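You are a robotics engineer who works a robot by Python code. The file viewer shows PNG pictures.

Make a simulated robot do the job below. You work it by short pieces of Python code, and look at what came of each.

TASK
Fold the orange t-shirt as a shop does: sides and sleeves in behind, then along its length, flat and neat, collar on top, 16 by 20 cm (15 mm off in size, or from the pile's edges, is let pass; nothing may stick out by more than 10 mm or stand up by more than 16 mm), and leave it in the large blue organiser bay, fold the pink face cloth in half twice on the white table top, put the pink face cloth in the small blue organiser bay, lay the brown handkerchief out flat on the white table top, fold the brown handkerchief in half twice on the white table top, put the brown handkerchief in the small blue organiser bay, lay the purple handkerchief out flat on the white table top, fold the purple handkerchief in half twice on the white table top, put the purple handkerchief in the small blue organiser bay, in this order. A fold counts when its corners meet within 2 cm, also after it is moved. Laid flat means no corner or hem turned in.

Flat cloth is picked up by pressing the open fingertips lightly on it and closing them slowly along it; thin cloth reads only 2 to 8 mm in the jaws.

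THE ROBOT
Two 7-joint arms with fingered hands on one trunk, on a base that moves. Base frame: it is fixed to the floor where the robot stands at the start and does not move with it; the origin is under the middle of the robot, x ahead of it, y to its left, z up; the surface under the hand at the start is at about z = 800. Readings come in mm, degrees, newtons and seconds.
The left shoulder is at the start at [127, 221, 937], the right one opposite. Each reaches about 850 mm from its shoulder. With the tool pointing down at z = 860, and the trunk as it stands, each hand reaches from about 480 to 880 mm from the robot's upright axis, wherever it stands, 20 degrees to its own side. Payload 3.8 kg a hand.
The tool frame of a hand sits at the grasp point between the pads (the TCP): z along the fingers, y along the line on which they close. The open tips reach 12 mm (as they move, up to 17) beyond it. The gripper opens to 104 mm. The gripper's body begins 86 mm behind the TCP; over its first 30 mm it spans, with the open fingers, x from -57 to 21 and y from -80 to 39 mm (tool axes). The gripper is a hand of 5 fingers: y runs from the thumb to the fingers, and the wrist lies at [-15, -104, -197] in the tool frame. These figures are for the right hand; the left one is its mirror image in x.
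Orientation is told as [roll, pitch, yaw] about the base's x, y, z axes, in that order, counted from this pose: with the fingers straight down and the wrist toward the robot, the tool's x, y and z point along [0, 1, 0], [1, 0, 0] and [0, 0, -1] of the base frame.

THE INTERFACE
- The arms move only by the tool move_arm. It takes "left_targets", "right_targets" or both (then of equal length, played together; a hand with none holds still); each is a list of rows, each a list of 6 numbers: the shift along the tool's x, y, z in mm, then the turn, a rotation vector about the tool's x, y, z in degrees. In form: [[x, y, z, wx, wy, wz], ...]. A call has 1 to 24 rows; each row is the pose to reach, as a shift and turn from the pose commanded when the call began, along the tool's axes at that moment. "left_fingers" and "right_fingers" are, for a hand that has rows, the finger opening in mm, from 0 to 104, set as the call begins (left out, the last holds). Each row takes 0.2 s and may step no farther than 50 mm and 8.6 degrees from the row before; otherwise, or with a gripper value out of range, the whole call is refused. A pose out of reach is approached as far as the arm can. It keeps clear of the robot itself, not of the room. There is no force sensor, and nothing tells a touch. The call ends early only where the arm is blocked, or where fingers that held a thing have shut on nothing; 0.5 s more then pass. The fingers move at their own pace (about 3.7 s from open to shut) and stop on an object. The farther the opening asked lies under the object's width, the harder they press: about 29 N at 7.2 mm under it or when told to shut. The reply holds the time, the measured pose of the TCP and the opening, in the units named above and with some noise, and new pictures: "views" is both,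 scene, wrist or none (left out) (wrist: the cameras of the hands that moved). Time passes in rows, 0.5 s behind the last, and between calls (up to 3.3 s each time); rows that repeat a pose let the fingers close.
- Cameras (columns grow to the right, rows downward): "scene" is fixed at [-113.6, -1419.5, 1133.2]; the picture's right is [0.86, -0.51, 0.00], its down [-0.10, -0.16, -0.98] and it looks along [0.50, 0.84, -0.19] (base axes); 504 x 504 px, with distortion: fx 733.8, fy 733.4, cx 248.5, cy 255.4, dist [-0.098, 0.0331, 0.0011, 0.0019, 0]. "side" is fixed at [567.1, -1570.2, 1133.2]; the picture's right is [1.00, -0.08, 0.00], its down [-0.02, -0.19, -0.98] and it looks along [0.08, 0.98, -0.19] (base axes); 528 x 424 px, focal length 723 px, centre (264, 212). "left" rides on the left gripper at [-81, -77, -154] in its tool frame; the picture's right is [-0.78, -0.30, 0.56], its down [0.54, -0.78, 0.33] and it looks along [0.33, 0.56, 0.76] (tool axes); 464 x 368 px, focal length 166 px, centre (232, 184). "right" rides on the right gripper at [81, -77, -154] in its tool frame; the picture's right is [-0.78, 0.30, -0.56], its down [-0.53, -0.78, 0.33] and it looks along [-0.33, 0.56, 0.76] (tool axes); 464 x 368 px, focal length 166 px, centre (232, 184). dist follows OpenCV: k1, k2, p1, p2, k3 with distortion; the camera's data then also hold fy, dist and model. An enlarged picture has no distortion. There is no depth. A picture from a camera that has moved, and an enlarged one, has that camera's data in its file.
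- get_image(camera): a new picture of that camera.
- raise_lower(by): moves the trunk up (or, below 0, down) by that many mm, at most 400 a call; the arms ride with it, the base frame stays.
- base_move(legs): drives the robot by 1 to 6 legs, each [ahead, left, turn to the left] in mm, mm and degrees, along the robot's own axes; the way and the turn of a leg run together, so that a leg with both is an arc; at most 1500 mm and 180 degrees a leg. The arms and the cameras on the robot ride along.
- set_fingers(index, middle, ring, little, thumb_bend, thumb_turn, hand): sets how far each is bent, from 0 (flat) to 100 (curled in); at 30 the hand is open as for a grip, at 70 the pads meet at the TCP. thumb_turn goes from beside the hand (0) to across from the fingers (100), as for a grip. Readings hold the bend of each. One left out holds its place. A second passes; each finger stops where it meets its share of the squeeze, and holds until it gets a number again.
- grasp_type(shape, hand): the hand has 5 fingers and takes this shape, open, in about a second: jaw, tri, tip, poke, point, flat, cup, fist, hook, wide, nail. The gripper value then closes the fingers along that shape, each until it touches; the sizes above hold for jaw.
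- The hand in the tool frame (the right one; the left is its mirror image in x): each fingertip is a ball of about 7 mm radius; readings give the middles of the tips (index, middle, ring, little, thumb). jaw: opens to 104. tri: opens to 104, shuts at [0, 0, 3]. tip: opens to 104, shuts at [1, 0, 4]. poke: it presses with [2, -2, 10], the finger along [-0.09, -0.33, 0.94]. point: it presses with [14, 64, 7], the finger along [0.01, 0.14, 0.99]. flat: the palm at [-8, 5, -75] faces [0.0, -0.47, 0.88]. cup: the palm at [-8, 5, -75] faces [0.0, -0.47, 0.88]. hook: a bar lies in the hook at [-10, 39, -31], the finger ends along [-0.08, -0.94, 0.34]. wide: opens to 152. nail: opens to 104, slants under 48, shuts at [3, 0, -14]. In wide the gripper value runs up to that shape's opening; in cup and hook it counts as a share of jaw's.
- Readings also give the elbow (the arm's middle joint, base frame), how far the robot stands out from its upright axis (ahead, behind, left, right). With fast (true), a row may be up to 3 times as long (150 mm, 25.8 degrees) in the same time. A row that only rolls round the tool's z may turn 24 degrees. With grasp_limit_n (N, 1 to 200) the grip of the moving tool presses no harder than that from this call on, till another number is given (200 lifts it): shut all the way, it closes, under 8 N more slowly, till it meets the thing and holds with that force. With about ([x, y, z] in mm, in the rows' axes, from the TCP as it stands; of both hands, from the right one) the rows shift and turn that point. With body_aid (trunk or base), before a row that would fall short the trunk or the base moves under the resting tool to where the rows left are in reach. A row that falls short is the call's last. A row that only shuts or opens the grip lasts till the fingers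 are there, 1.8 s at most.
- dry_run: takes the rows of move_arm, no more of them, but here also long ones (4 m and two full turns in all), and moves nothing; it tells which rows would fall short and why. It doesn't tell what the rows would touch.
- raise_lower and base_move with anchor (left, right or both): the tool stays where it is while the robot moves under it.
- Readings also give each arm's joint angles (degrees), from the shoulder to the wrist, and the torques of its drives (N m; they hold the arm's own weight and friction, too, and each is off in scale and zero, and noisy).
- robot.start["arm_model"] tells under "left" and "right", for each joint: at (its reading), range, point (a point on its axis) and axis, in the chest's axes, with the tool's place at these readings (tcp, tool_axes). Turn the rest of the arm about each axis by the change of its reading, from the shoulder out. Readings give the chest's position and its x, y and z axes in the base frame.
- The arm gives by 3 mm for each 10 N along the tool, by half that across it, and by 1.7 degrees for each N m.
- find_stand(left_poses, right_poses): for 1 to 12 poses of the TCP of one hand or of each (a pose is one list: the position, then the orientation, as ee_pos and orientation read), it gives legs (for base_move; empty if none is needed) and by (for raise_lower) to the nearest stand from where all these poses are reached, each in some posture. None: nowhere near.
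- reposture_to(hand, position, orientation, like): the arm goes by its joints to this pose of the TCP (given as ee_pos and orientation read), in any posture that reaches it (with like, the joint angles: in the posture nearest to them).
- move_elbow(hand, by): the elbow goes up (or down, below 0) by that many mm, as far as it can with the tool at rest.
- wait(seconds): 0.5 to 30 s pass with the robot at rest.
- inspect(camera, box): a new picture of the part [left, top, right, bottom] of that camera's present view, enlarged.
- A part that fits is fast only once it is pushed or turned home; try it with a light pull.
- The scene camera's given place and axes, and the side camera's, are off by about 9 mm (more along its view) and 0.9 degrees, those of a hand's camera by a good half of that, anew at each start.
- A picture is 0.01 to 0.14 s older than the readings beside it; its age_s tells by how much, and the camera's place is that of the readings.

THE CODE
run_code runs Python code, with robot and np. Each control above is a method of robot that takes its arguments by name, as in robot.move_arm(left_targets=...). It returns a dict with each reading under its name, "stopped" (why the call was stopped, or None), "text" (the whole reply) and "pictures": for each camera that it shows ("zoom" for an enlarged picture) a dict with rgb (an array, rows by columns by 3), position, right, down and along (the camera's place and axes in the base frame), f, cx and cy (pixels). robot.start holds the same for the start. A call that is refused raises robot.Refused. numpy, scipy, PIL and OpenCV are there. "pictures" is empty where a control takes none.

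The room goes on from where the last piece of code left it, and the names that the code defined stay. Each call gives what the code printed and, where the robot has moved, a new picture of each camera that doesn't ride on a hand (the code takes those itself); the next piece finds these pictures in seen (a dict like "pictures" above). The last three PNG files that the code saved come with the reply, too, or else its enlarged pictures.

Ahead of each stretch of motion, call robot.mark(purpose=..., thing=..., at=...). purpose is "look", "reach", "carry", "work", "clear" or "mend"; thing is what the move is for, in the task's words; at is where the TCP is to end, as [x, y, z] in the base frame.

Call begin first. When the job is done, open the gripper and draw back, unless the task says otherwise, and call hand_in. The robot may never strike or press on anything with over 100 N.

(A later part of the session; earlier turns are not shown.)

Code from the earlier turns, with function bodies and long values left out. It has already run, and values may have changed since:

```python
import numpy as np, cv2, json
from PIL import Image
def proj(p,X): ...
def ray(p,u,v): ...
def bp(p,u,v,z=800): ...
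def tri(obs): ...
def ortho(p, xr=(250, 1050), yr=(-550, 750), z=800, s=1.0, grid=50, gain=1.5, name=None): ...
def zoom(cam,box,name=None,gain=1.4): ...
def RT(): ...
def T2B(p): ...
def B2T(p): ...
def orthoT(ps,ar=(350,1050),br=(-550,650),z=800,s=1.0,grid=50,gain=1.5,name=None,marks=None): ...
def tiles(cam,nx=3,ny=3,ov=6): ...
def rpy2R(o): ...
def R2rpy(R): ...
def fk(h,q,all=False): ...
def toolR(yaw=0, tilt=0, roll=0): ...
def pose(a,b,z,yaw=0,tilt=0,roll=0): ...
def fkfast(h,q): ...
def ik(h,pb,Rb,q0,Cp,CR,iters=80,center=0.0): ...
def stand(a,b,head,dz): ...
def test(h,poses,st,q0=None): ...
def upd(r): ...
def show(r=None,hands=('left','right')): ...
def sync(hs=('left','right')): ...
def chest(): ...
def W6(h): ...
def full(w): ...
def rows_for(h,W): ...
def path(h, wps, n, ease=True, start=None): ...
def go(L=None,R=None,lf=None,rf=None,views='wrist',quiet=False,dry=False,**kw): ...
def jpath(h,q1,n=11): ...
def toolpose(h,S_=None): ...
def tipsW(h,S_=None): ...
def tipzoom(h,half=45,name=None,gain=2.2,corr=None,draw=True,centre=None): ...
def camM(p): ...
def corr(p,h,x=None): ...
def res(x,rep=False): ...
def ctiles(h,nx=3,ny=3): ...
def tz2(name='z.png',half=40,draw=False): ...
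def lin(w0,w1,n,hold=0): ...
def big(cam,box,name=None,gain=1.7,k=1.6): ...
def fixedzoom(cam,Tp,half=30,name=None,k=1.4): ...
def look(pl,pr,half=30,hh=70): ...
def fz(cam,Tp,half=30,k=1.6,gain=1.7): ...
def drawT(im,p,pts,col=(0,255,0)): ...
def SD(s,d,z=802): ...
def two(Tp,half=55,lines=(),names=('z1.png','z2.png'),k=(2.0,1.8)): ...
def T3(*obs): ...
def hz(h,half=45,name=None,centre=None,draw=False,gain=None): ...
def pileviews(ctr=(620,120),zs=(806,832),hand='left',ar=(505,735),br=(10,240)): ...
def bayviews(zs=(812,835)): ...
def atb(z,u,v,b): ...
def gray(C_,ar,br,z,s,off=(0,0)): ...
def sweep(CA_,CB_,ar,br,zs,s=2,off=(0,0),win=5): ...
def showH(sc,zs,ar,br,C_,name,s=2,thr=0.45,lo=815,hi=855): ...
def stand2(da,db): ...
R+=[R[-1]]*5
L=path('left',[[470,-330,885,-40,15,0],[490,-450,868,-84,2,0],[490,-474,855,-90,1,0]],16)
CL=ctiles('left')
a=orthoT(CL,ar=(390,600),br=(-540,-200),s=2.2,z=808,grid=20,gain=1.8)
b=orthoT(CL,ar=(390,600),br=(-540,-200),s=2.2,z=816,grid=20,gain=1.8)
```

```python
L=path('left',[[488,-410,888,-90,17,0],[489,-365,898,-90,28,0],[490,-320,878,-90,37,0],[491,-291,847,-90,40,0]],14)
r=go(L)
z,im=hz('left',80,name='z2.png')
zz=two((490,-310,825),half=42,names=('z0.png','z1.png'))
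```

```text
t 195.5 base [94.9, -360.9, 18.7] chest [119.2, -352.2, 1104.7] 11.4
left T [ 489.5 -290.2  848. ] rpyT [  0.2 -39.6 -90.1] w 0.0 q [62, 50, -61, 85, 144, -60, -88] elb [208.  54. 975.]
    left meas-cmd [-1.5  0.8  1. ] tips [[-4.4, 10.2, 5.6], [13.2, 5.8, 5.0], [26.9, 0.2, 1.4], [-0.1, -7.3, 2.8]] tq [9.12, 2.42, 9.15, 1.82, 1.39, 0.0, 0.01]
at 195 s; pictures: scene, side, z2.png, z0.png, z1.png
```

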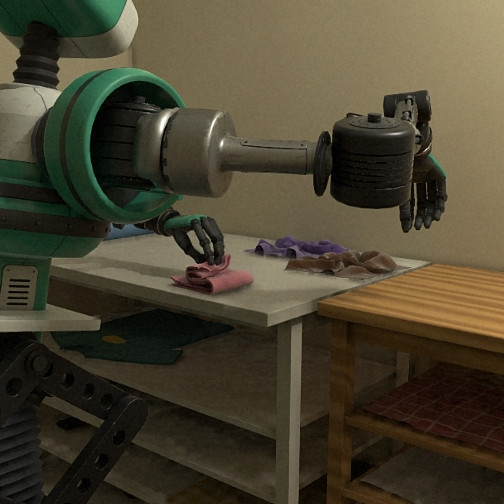

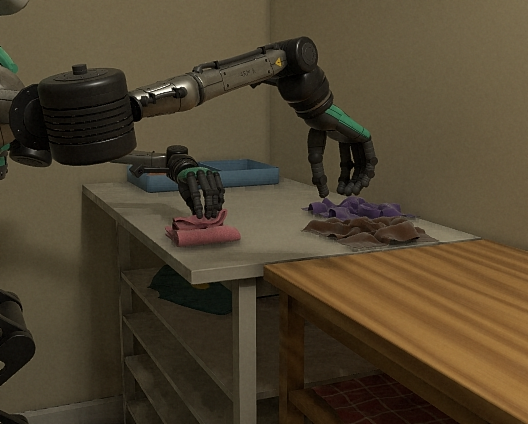

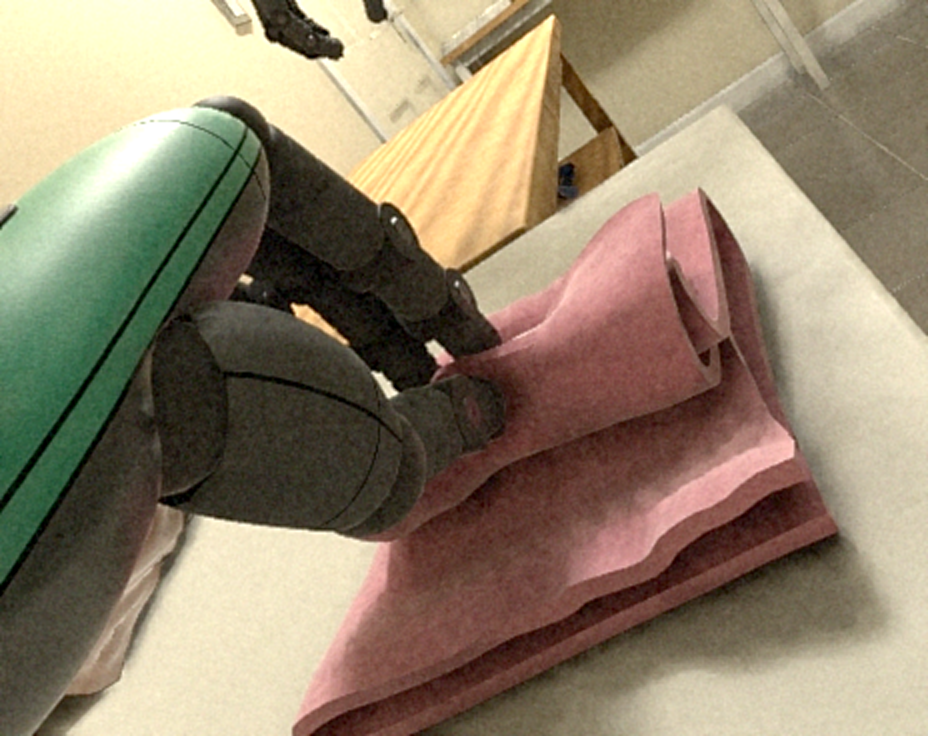

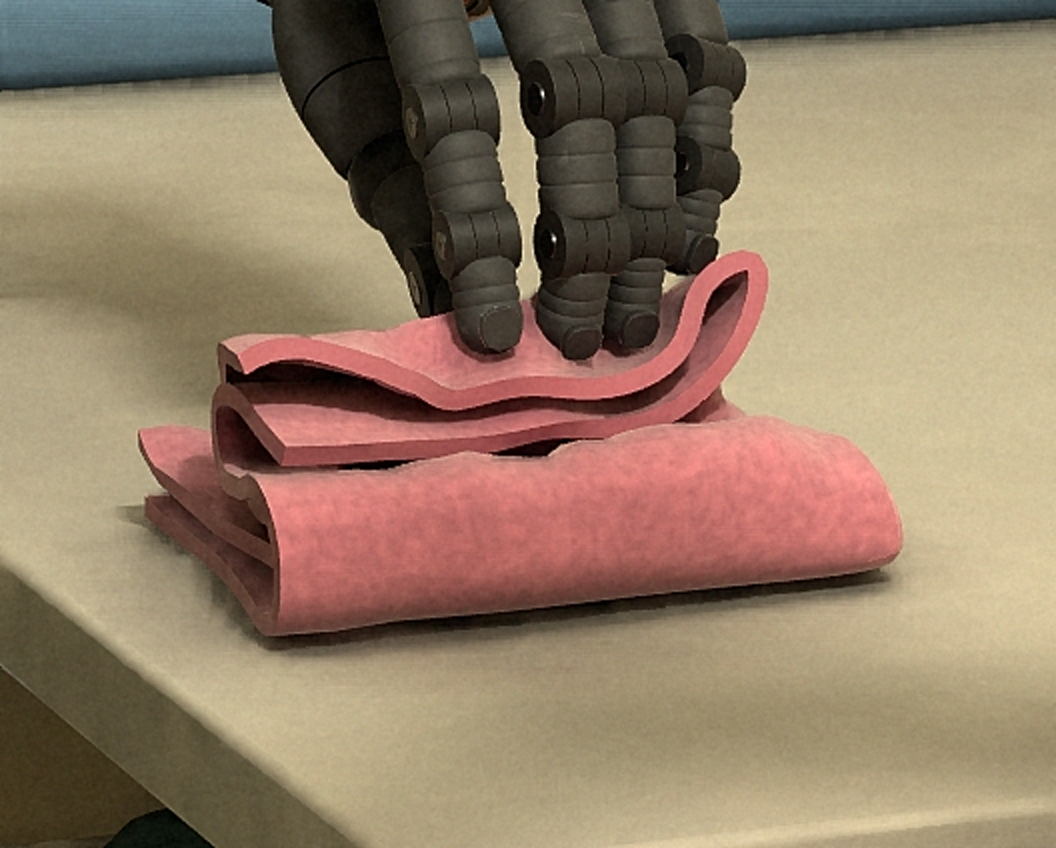

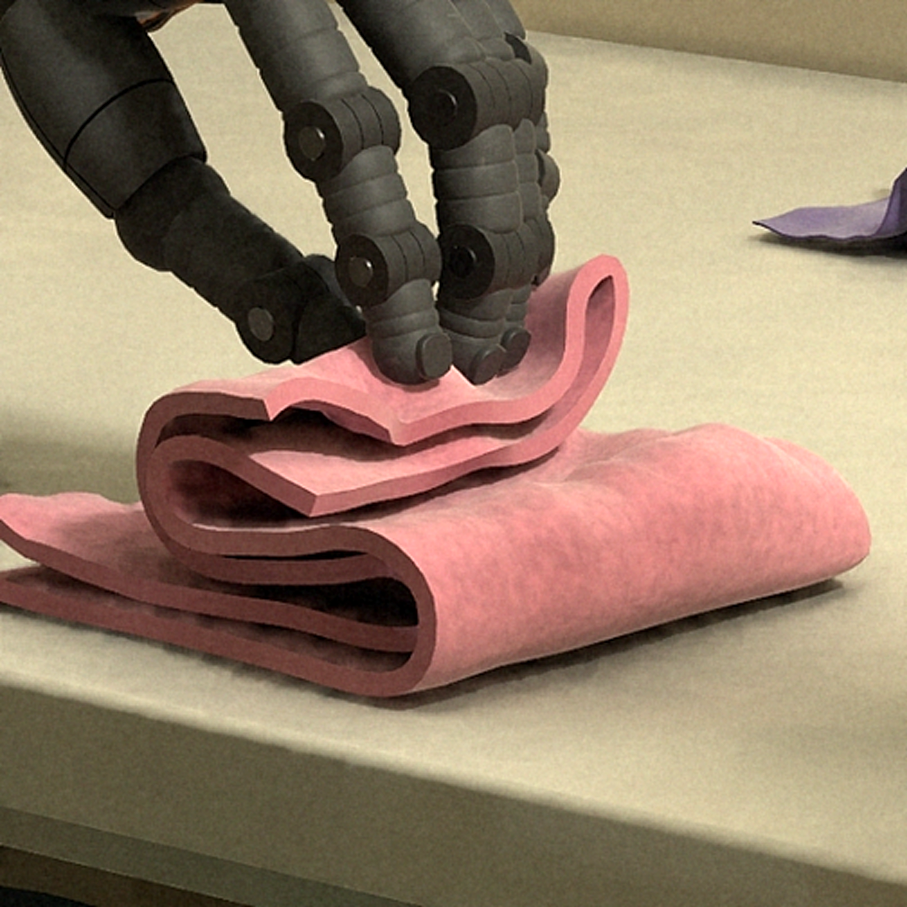

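```python
zs,zc=zz
def ata(z,u,v,a):
    o=B2T(z['position']); d=B2T(ray(z,u,v)); return o+d*(a-o[0])/d[0]
T3((zs,283,455),(zc,312,505));T3((zs,240,365),(zc,268,410));T3((zs,276,570),(zc,430,620))
z2,im=fz('scene',(424,-300,820),30,k=2.2); Image.fromarray(im).save('z1.png')
for nm,pts in dict(outer=[(0,592),(180,640),(350,683),(400,682),(425,655),(428,610),(410,560),(370,532),(300,538),(210,542),(175,520),(163,480),(180,448),(215,450),(260,478),(312,505)],
   inner=[(0,520),(50,555),(130,583),(210,602),(300,610),(360,632),(410,637),(410,600),(385,568),(300,568),(220,567),(170,535),(145,470),(160,412),(200,400),(268,410)]).items():
    P=np.array([ata(zc,u,v,424) for u,v in pts]); print(nm,np.round(P[:,1:]).tolist())
    d=np.r_[0,np.cumsum(np.linalg.norm(np.diff(P,axis=0),axis=1))]; print(np.round(d))
CL=ctiles('left')
a=orthoT(CL,ar=(390,600),br=(-420,-200),s=3,z=808,grid=20,gain=1.6)
b=orthoT(CL,ar=(390,600),br=(-420,-200),s=3,z=820,grid=20,gain=1.6)
Image.fromarray(np.hstack([a,b])).save('z2.png'); print(B2T(CL[0]['position']))
```

```text
[ 432.1 -327.4  827.9] [array([-0.3, -1.4]), array([0.7, 1.3])]
[ 425.  -323.5  845.9] [array([-0.3, -2. ]), array([0.7, 1.9])]
[ 416.9 -371.1  815.8] [array([-0.2, -2.6]), array([0.7, 2.5])]
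outer [[-254.0, 802.0], [-301.0, 800.0], [-344.0, 799.0], [-357.0, 801.0], [-363.0, 807.0], [-364.0, 816.0], [-359.0, 824.0], [-350.0, 828.0], [-332.0, 824.0], [-309.0, 820.0], [-300.0, 823.0], [-297.0, 830.0], [-302.0, 836.0], [-311.0, 837.0], [-322.0, 834.0], [-335.0, 831.0]]
[  0.  48.  91. 103. 112. 120. 130. 140. 158. 181. 191. 198. 206. 215.
 227. 241.]
inner [[-254.0, 816.0], [-267.0, 811.0], [-289.0, 809.0], [-309.0, 809.0], [-332.0, 811.0], [-347.0, 809.0], [-359.0, 810.0], [-359.0, 817.0], [-353.0, 822.0], [-332.0, 819.0], [-312.0, 816.0], [-299.0, 820.0], [-293.0, 831.0], [-297.0, 842.0], [-307.0, 846.0], [-324.0, 847.0]]
[  0.  14.  35.  56.  79.  94. 106. 113. 121. 142. 163. 176. 189. 201.
 212. 230.]
[ 408.799776   -133.95979242  919.08495434]
at 195 s; pictures: z1.png, z2.png
```

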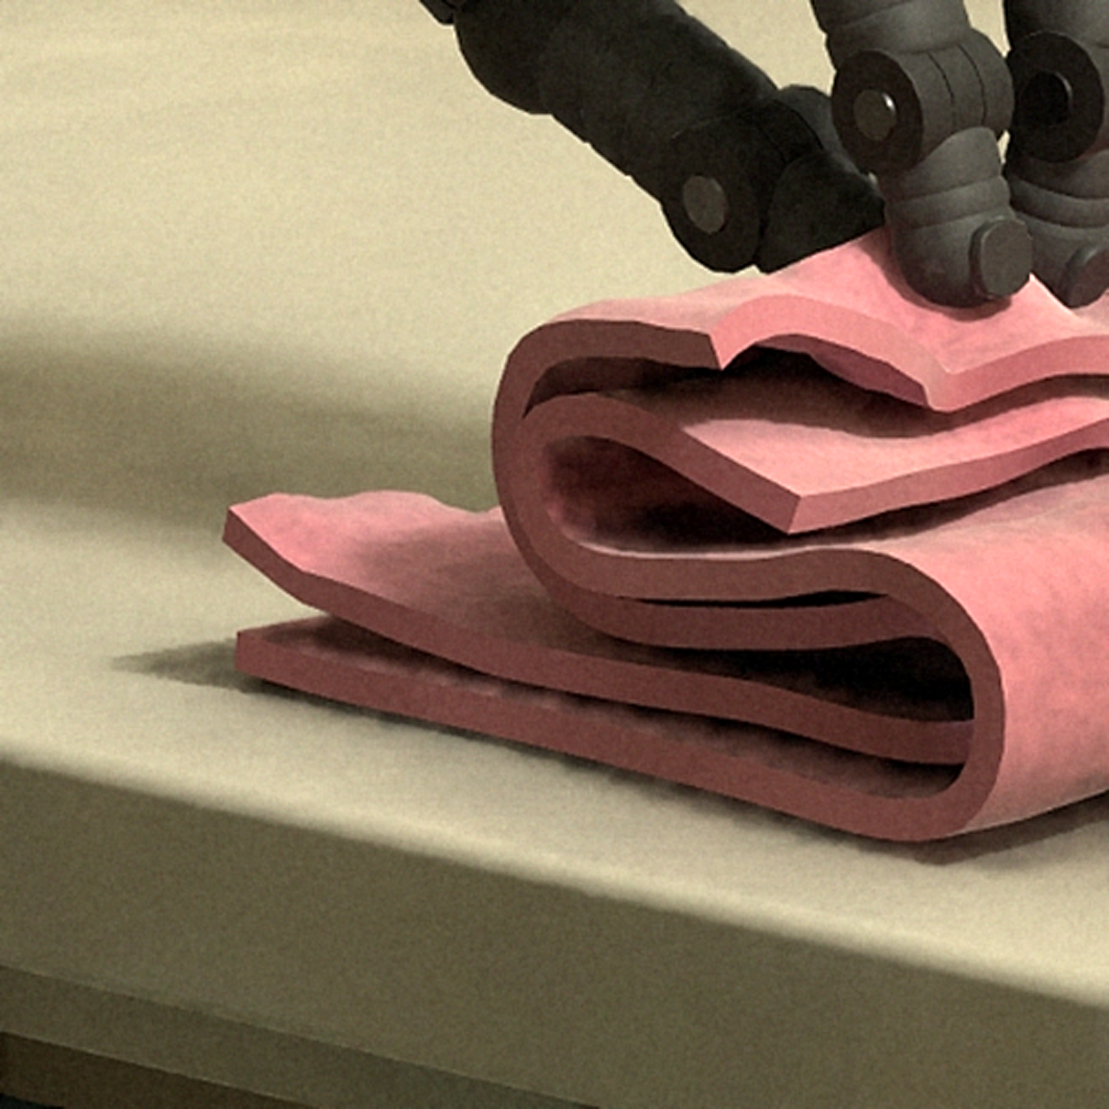

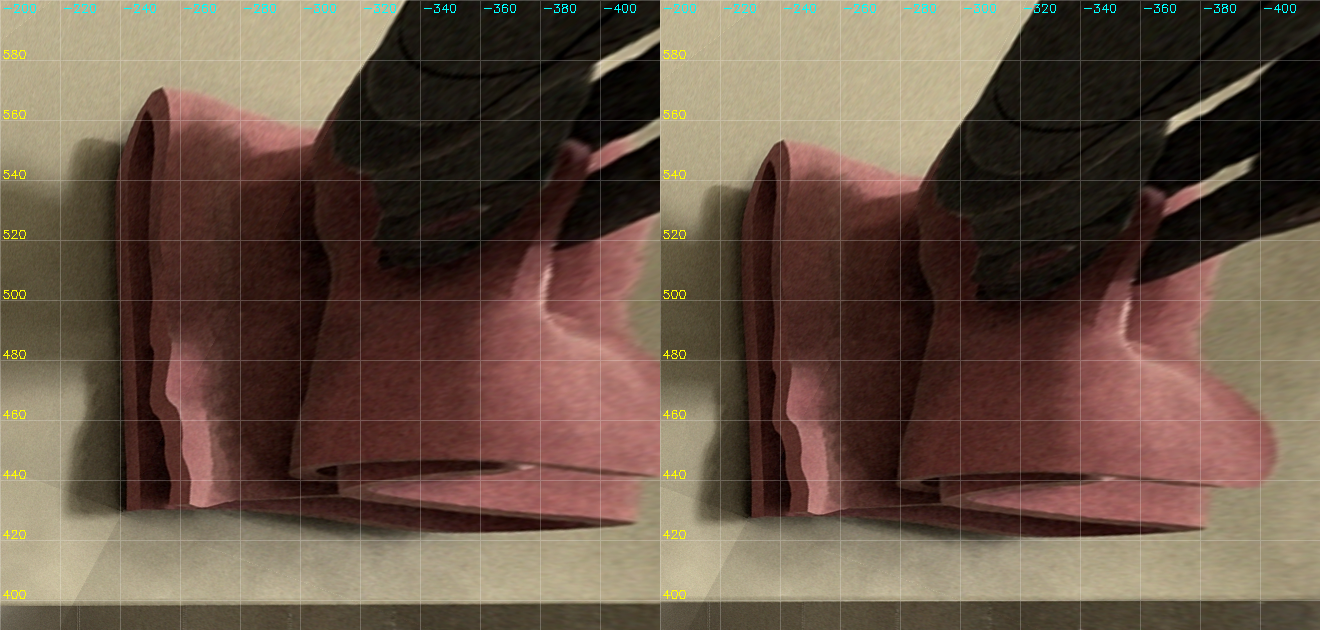

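```python
robot.mark(purpose="clear",thing="pink face cloth",at=T2B([491,-240,890]).tolist())
L=lin([491,-291,847,-90,40,0],[491,-286,847,-90,37,0],3)+list(path('left',[[491,-264,846,-90,27,0],[491,-238,851,-90,20,0],[491,-236,890,-90,12,0]],10,start=[491,-286,847,-90,37,0]))
r=go(L,lf=24)
zz=two((490,-310,825),half=42,names=('z0.png','z1.png'))
CL=ctiles('left')
a=orthoT(CL,ar=(390,600),br=(-420,-200),s=3,z=808,grid=20,gain=1.6)
b=orthoT(CL,ar=(390,600),br=(-420,-200),s=3,z=830,grid=20,gain=1.6)
Image.fromarray(np.hstack([a,b])).save('z2.png'); print(B2T(CL[0]['position']))
```

```text
t 198.4 base [94.9, -360.9, 18.7] chest [119.1, -352.4, 1105.1] 11.4
left T [ 488.6 -235.5  891.4] rpyT [ -0.  -11.9 -89.9] w 23.7 q [82, 55, -70, 93, 121, -67, -62] elb [ 220.   72. 1044.]
    left meas-cmd [-2.4  0.5  1.4] tips [[-5.6, 18.6, 4.3], [10.7, 19.2, 3.2], [27.5, 20.0, 0.0], [-0.1, -20.1, 3.9]] tq [9.22, 1.13, 10.13, 0.64, 1.2, 0.29, 0.05]
[ 408.40282769 -130.50536777 1027.03319713]
at 198 s; pictures: scene, side, z0.png, z1.png, z2.png
```

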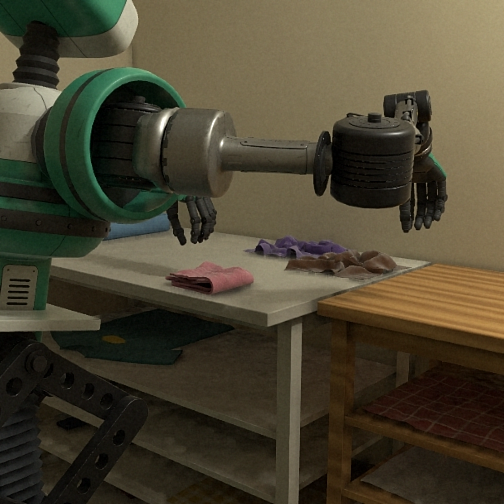

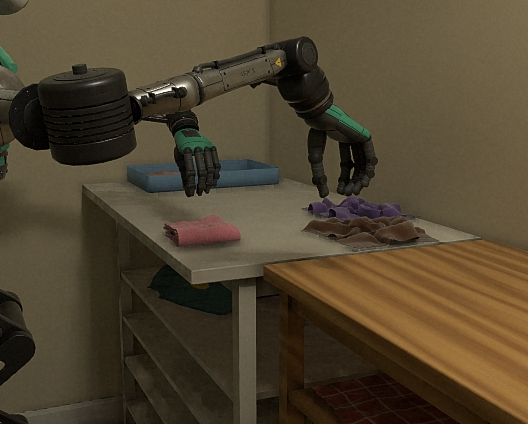

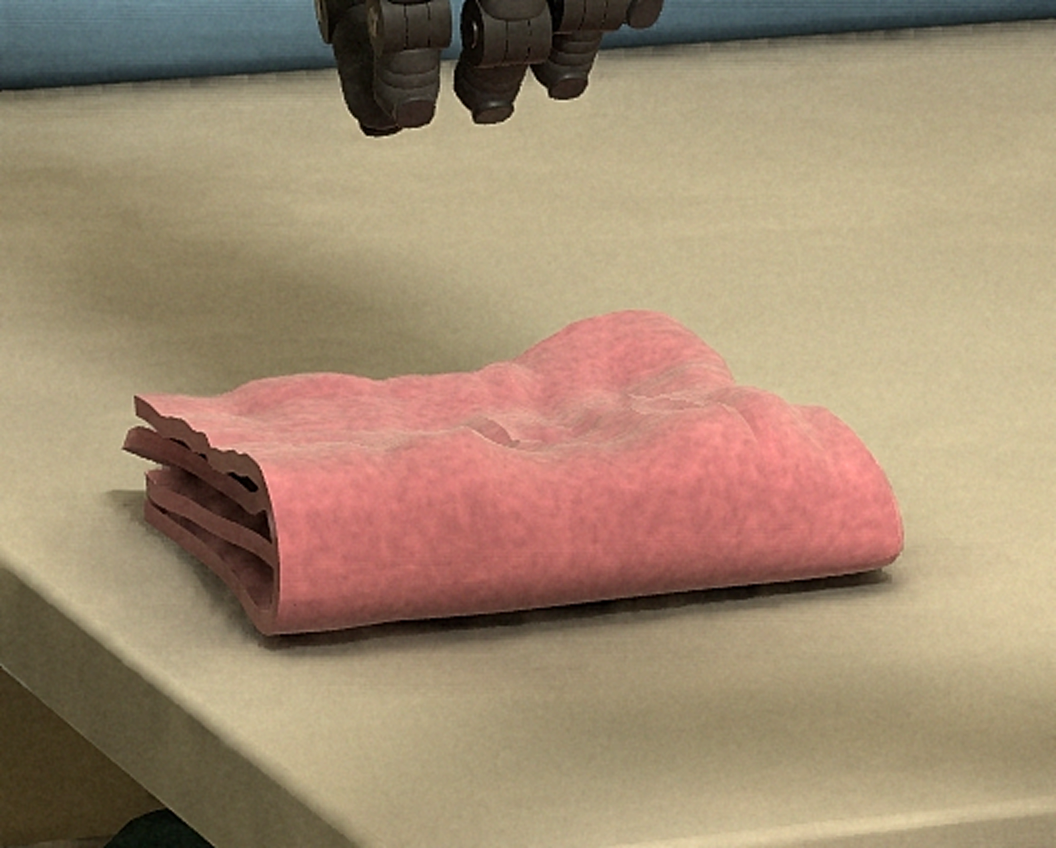

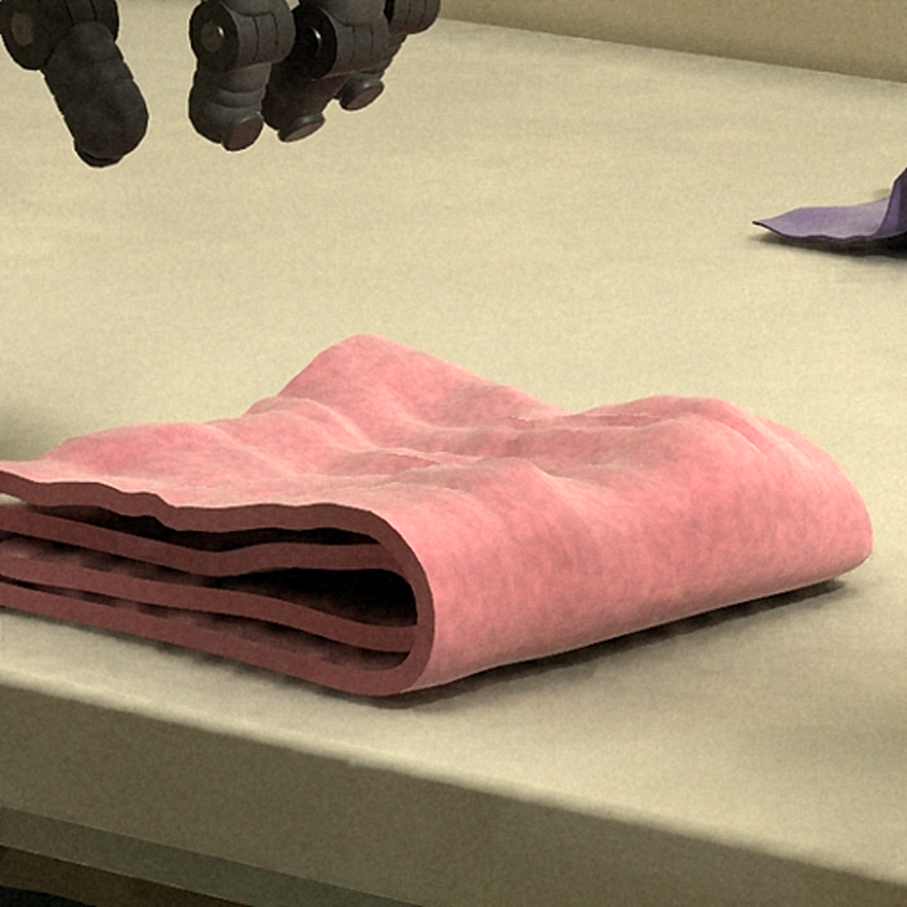

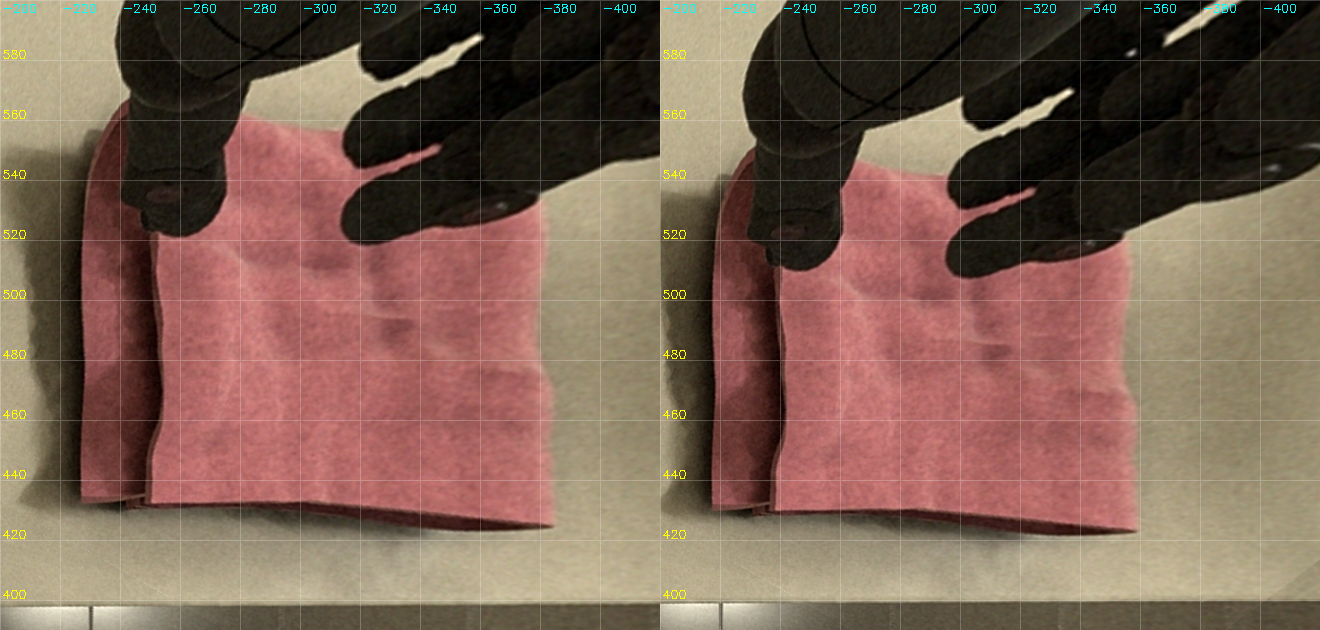

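```python
zs,a=fz('side',(424,-240,815),16,k=1.6); zc,b=fz('scene',(424,-240,815),16,k=1.6)
zl,c=hz('left',25,centre=(430,-238,820),gain=1.8)
print(a.shape,b.shape,c.shape)
Image.fromarray(a).save('z0.png');Image.fromarray(b).save('z1.png');Image.fromarray(c).save('z2.png')
```

```text
(678, 845, 3) (806, 806, 3) (736, 928, 3)
at 198 s; pictures: z0.png, z1.png, z2.png
```

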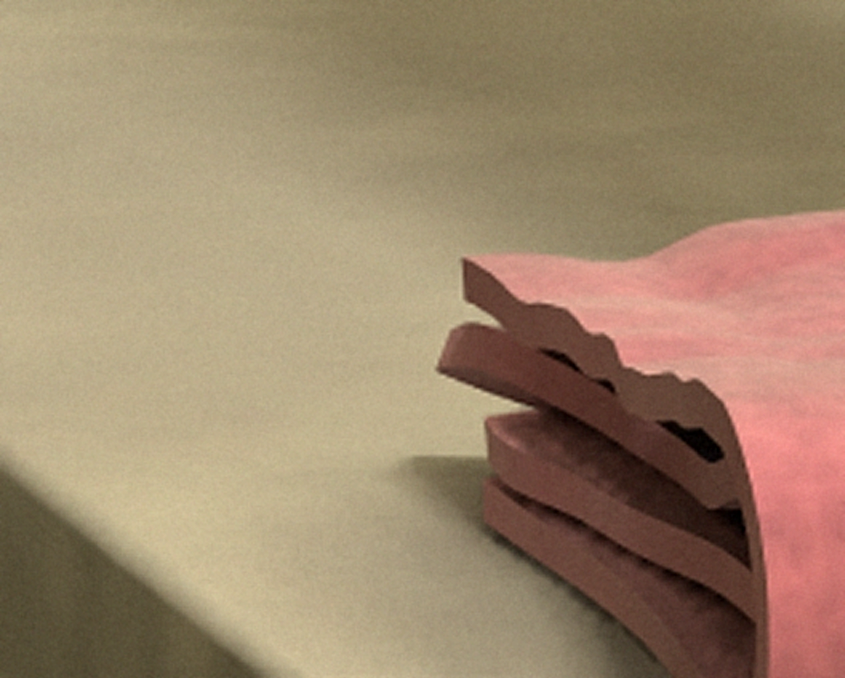

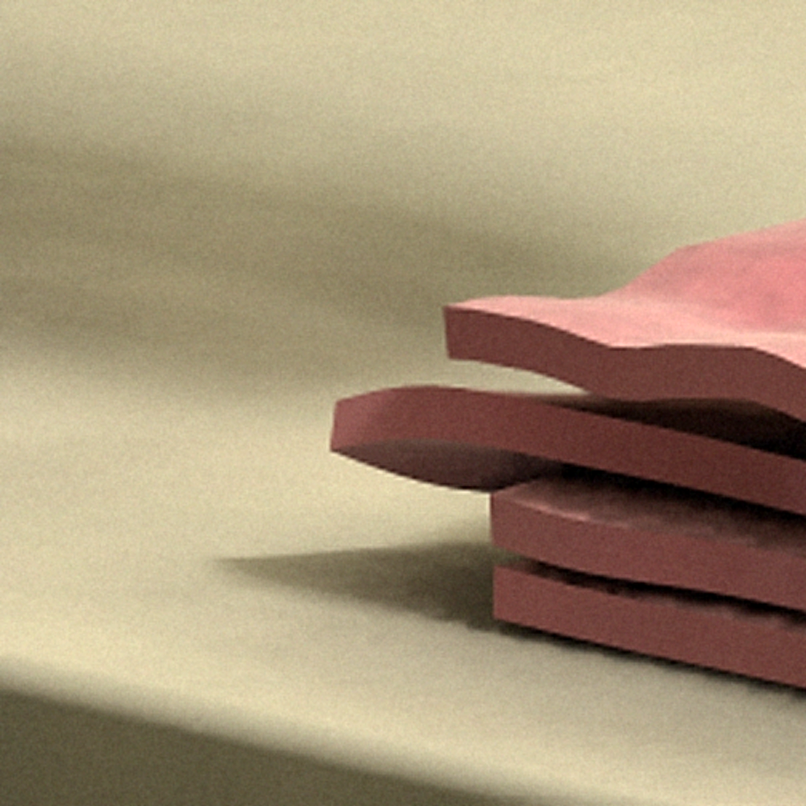

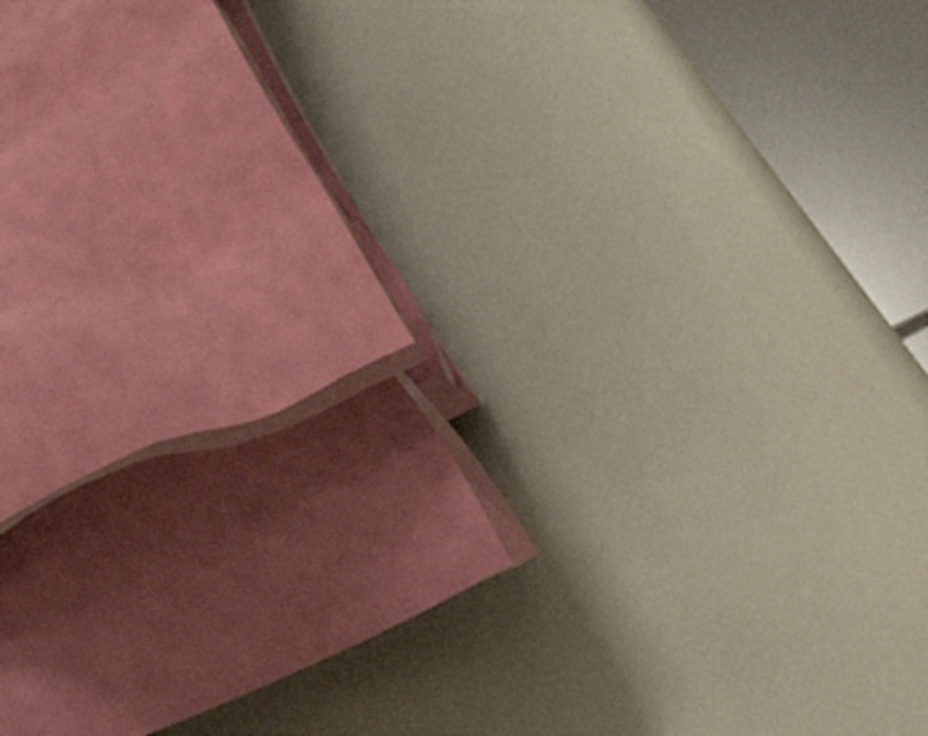

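```python
for nm,(p1,p2) in dict(l4=((463,280),(446,332)),l3=((443,352),(335,426)),l2=((487,443),(491,518)),l1=((486,503),(494,592))).items():
    print(nm,end=' '); T3((zs,*p1),(zc,*p2)); print('   at a=424',np.round(ata(zc,*p2,424),1))
def atz(z,u,v,zz):
    o=B2T(z['position']); d=B2T(ray(z,u,v)); return np.round(o+d*(zz-o[2])/d[2],1)
print(atz(zl,416,352,832),atz(zl,523,560,820),atz(zl,465,388,813),atz(zl,479,402,807))
```

```text
l4 [ 426.4 -242.3  821.9] [array([-0.6, -3.5]), array([1.5, 3.5])]
   at a=424 [ 424.  -244.8  822.9]
l3 [ 428.6 -226.4  811.3] [array([-0.6, -3.1]), array([1.5, 3. ])]
   at a=424 [ 424.  -231.3  813. ]
l2 [ 427.1 -246.5  806.5] [array([-0.5, -5.5]), array([1.7, 5.9])]
   at a=424 [ 424.  -249.9  808. ]
l1 [ 426.7 -247.3  800.6] [array([-0.5, -4.4]), array([1.6, 4.5])]
   at a=424 [ 424.  -250.1  801.9]
[ 417.3 -197.3  832. ] [ 420.7 -171.6  820. ] [ 415.  -196.2  813. ] [ 414.6 -195.4  807. ]
at 198 s; pictures: none, as the robot has not moved
```

```python
robot.mark(purpose="mend",thing="pink face cloth",at=T2B([468,-338,842]).tolist())
L=list(path('left',[[475,-305,875,-90,-10,0],[468,-327,852,-90,-15,0],[468,-327,842,-90,-15,0]],9))+lin([468,-327,842,-90,-15,0],[468,-337,842,-90,-15,0],3)
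r=go(L)
def corners4(c=(424,-300,818),half=30):
    zc,b=fz('scene',c,half,k=2.0); zs,a=fz('side',c,half*0.8,k=2.0)
    Image.fromarray(a).save('z0.png');Image.fromarray(b).save('z1.png'); return zs,zc
zs,zc=corners4()
```

```text
t 201.1 base [94.9, -360.9, 18.7] chest [119.2, -352.3, 1105.0] 11.4
left T [ 466.7 -336.1  842.9] rpyT [ -0.1  15.1 -89.8] w 23.8 q [92, 33, -85, 94, 94, -72, -31] elb [ 294.  -15. 1060.]
    left meas-cmd [-1.3  0.9  0.9] tips [[-5.6, 18.6, 4.3], [10.7, 19.2, 3.2], [27.5, 20.0, 0.0], [-0.1, -20.1, 3.9]] tq [10.36, -0.43, 10.05, 0.28, 0.38, 0.32, 0.04]
at 201 s; pictures: scene, side, z0.png, z1.png
```

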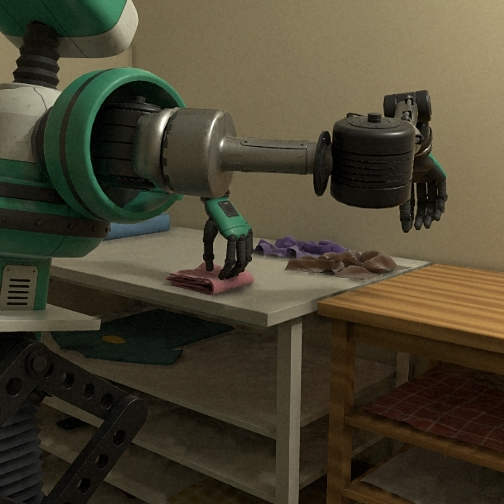

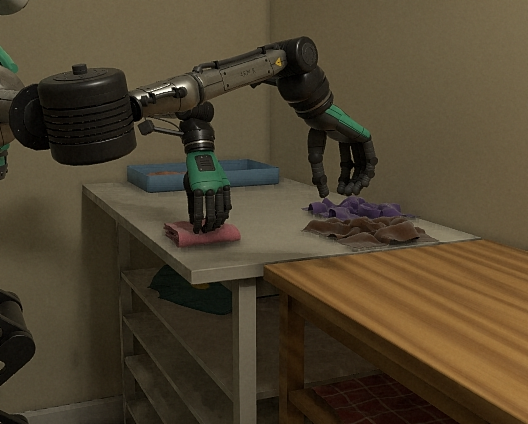

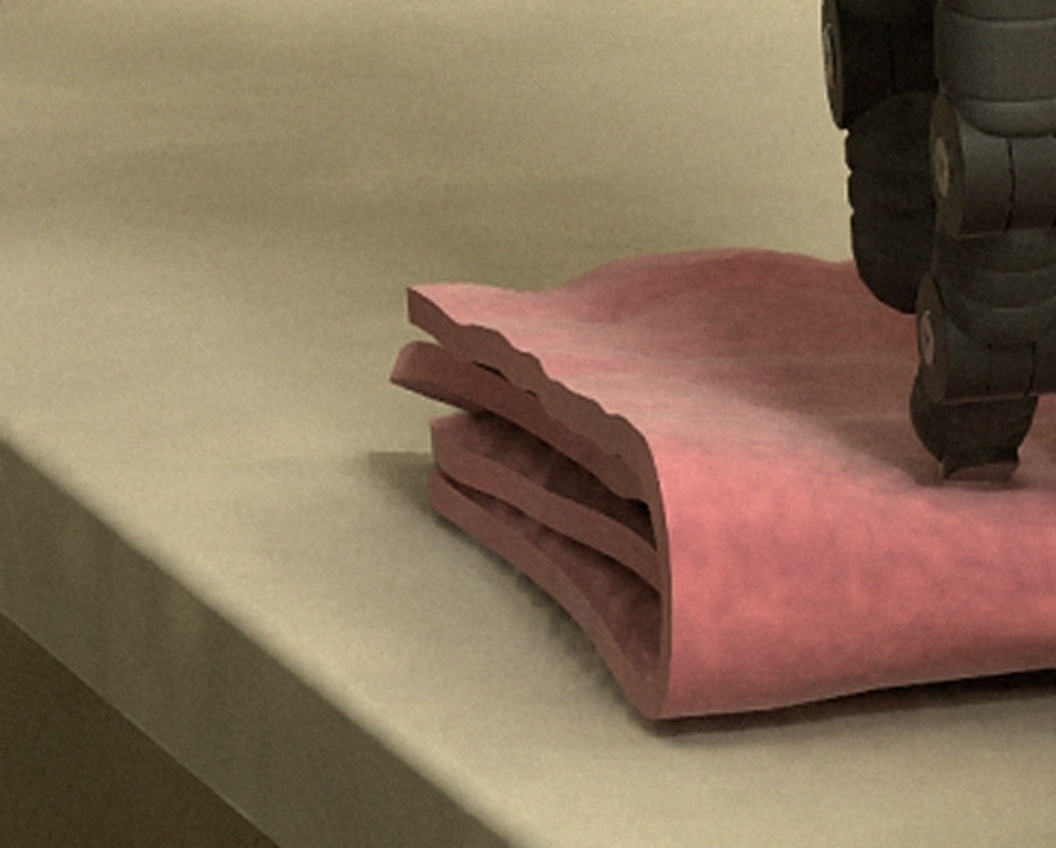

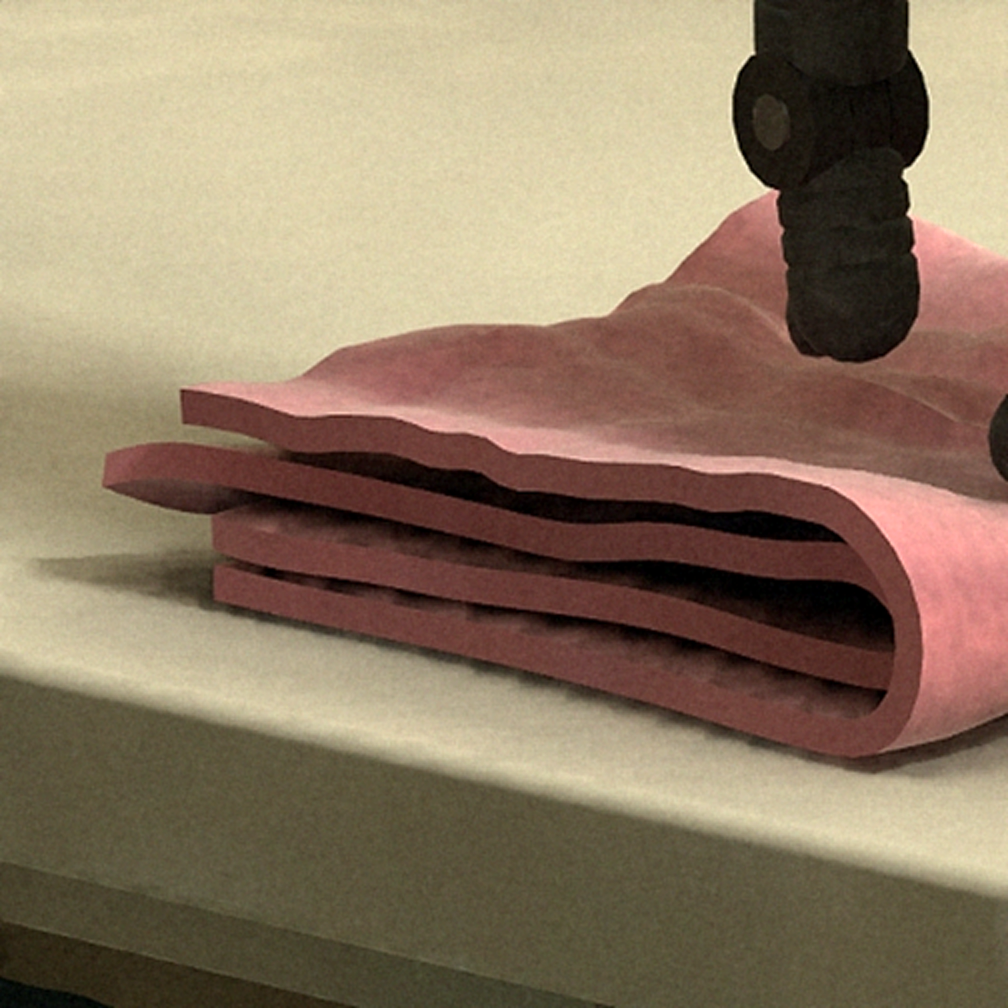

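```python
L=lin([468,-337,842,-90,-15,0],[468,-333,835,-90,-15,0],2)+lin([468,-333,835,-90,-15,0],[468,-344,835,-90,-15,0],4)
r=go(L)
zs,zc=corners4()
```

```text
t 202.9 base [94.9, -360.9, 18.7] chest [119.1, -352.3, 1105.0] 11.4
left T [ 465.9 -343.3  836.1] rpyT [ -0.1  15.1 -89.8] w 23.8 q [92, 32, -85, 94, 93, -71, -30] elb [ 297.  -21. 1056.]
    left meas-cmd [-2.1  0.7  1.1] tips [[-5.6, 18.6, 4.3], [10.7, 19.2, 3.2], [27.5, 20.0, 0.0], [-0.1, -20.1, 3.9]] tq [10.41, -0.44, 10.23, 0.47, 0.46, 0.32, 0.01]
at 203 s; pictures: scene, side, z0.png, z1.png
```

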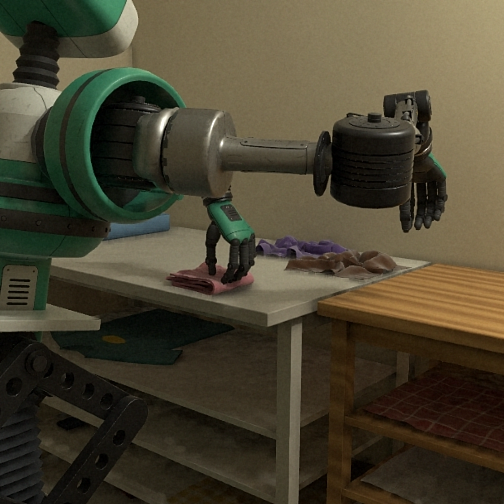

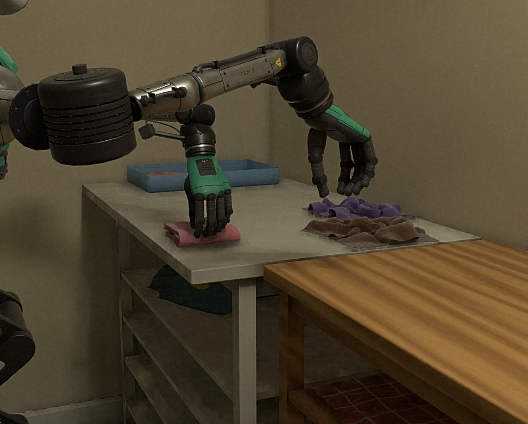

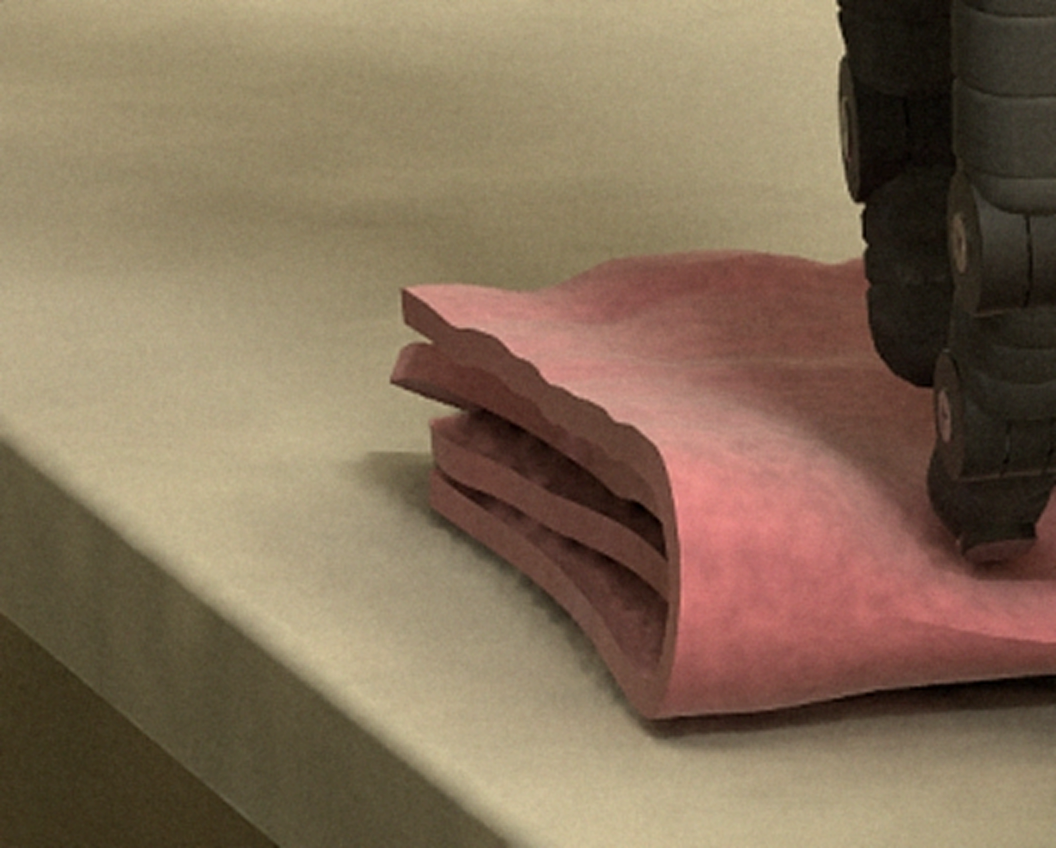

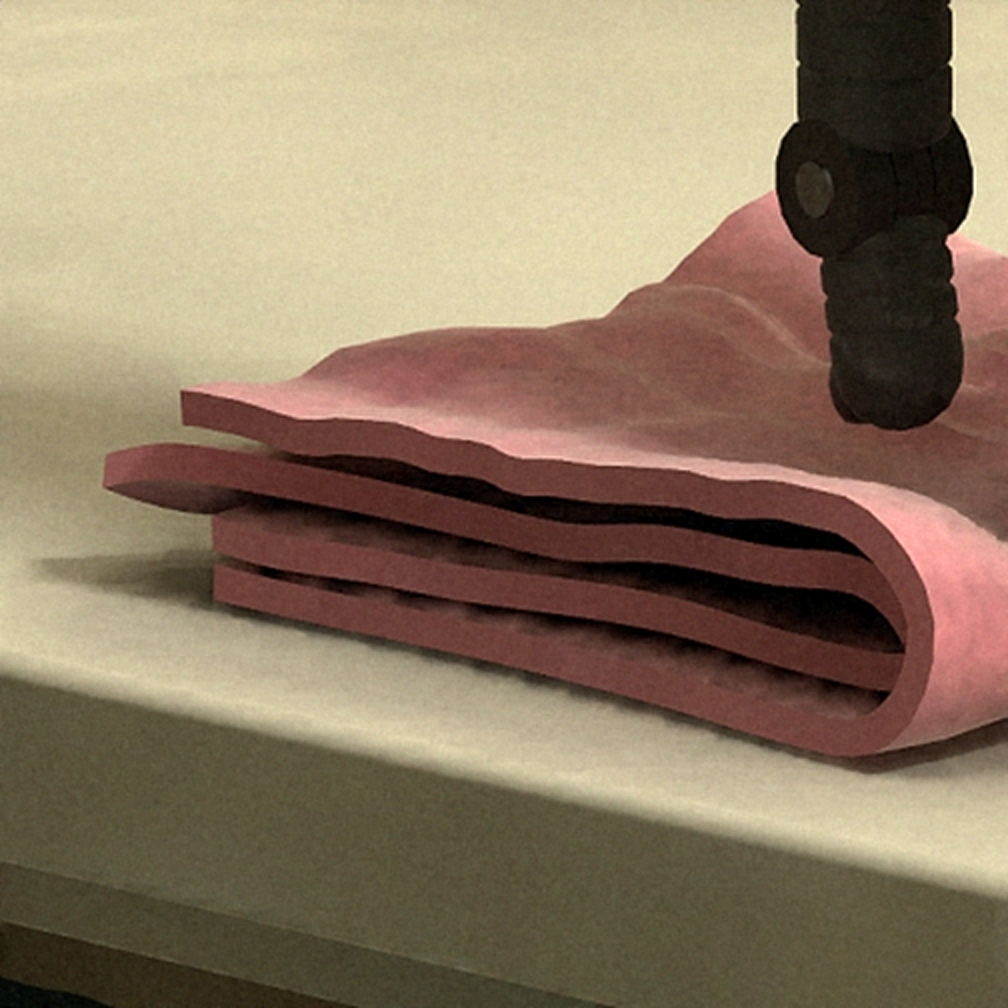

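```python
robot.mark(purpose="mend",thing="pink face cloth",at=T2B([483,-218,838]).tolist())
L=path('left',[[470,-340,858,-90,-10,0],[478,-275,880,-90,15,0],[483,-220,862,-90,38,0],[483,-216,839,-90,42,0]],15)
r=go(L,lf=40)
zs,zc=corners4((450,-245,820),34)
z,im=hz('left',55,name='z2.png',gain=2.0)
```

```text
t 206.5 base [94.9, -360.9, 18.7] chest [119.2, -352.3, 1104.8] 11.5
left T [ 481.2 -215.3  840. ] rpyT [ -0.1 -41.8 -89.8] w 39.0 q [56, 55, -55, 80, 148, -70, -94] elb [181.  74. 975.]
    left meas-cmd [-1.8  0.7  1. ] tips [[-6.1, 27.3, 4.6], [11.2, 27.9, 4.9], [27.4, 27.2, 0.1], [0.6, -28.1, 3.4]] tq [8.58, 4.43, 8.94, 2.03, 1.66, -0.09, 0.06]
at 207 s; pictures: scene, side, z0.png, z1.png, z2.png
```

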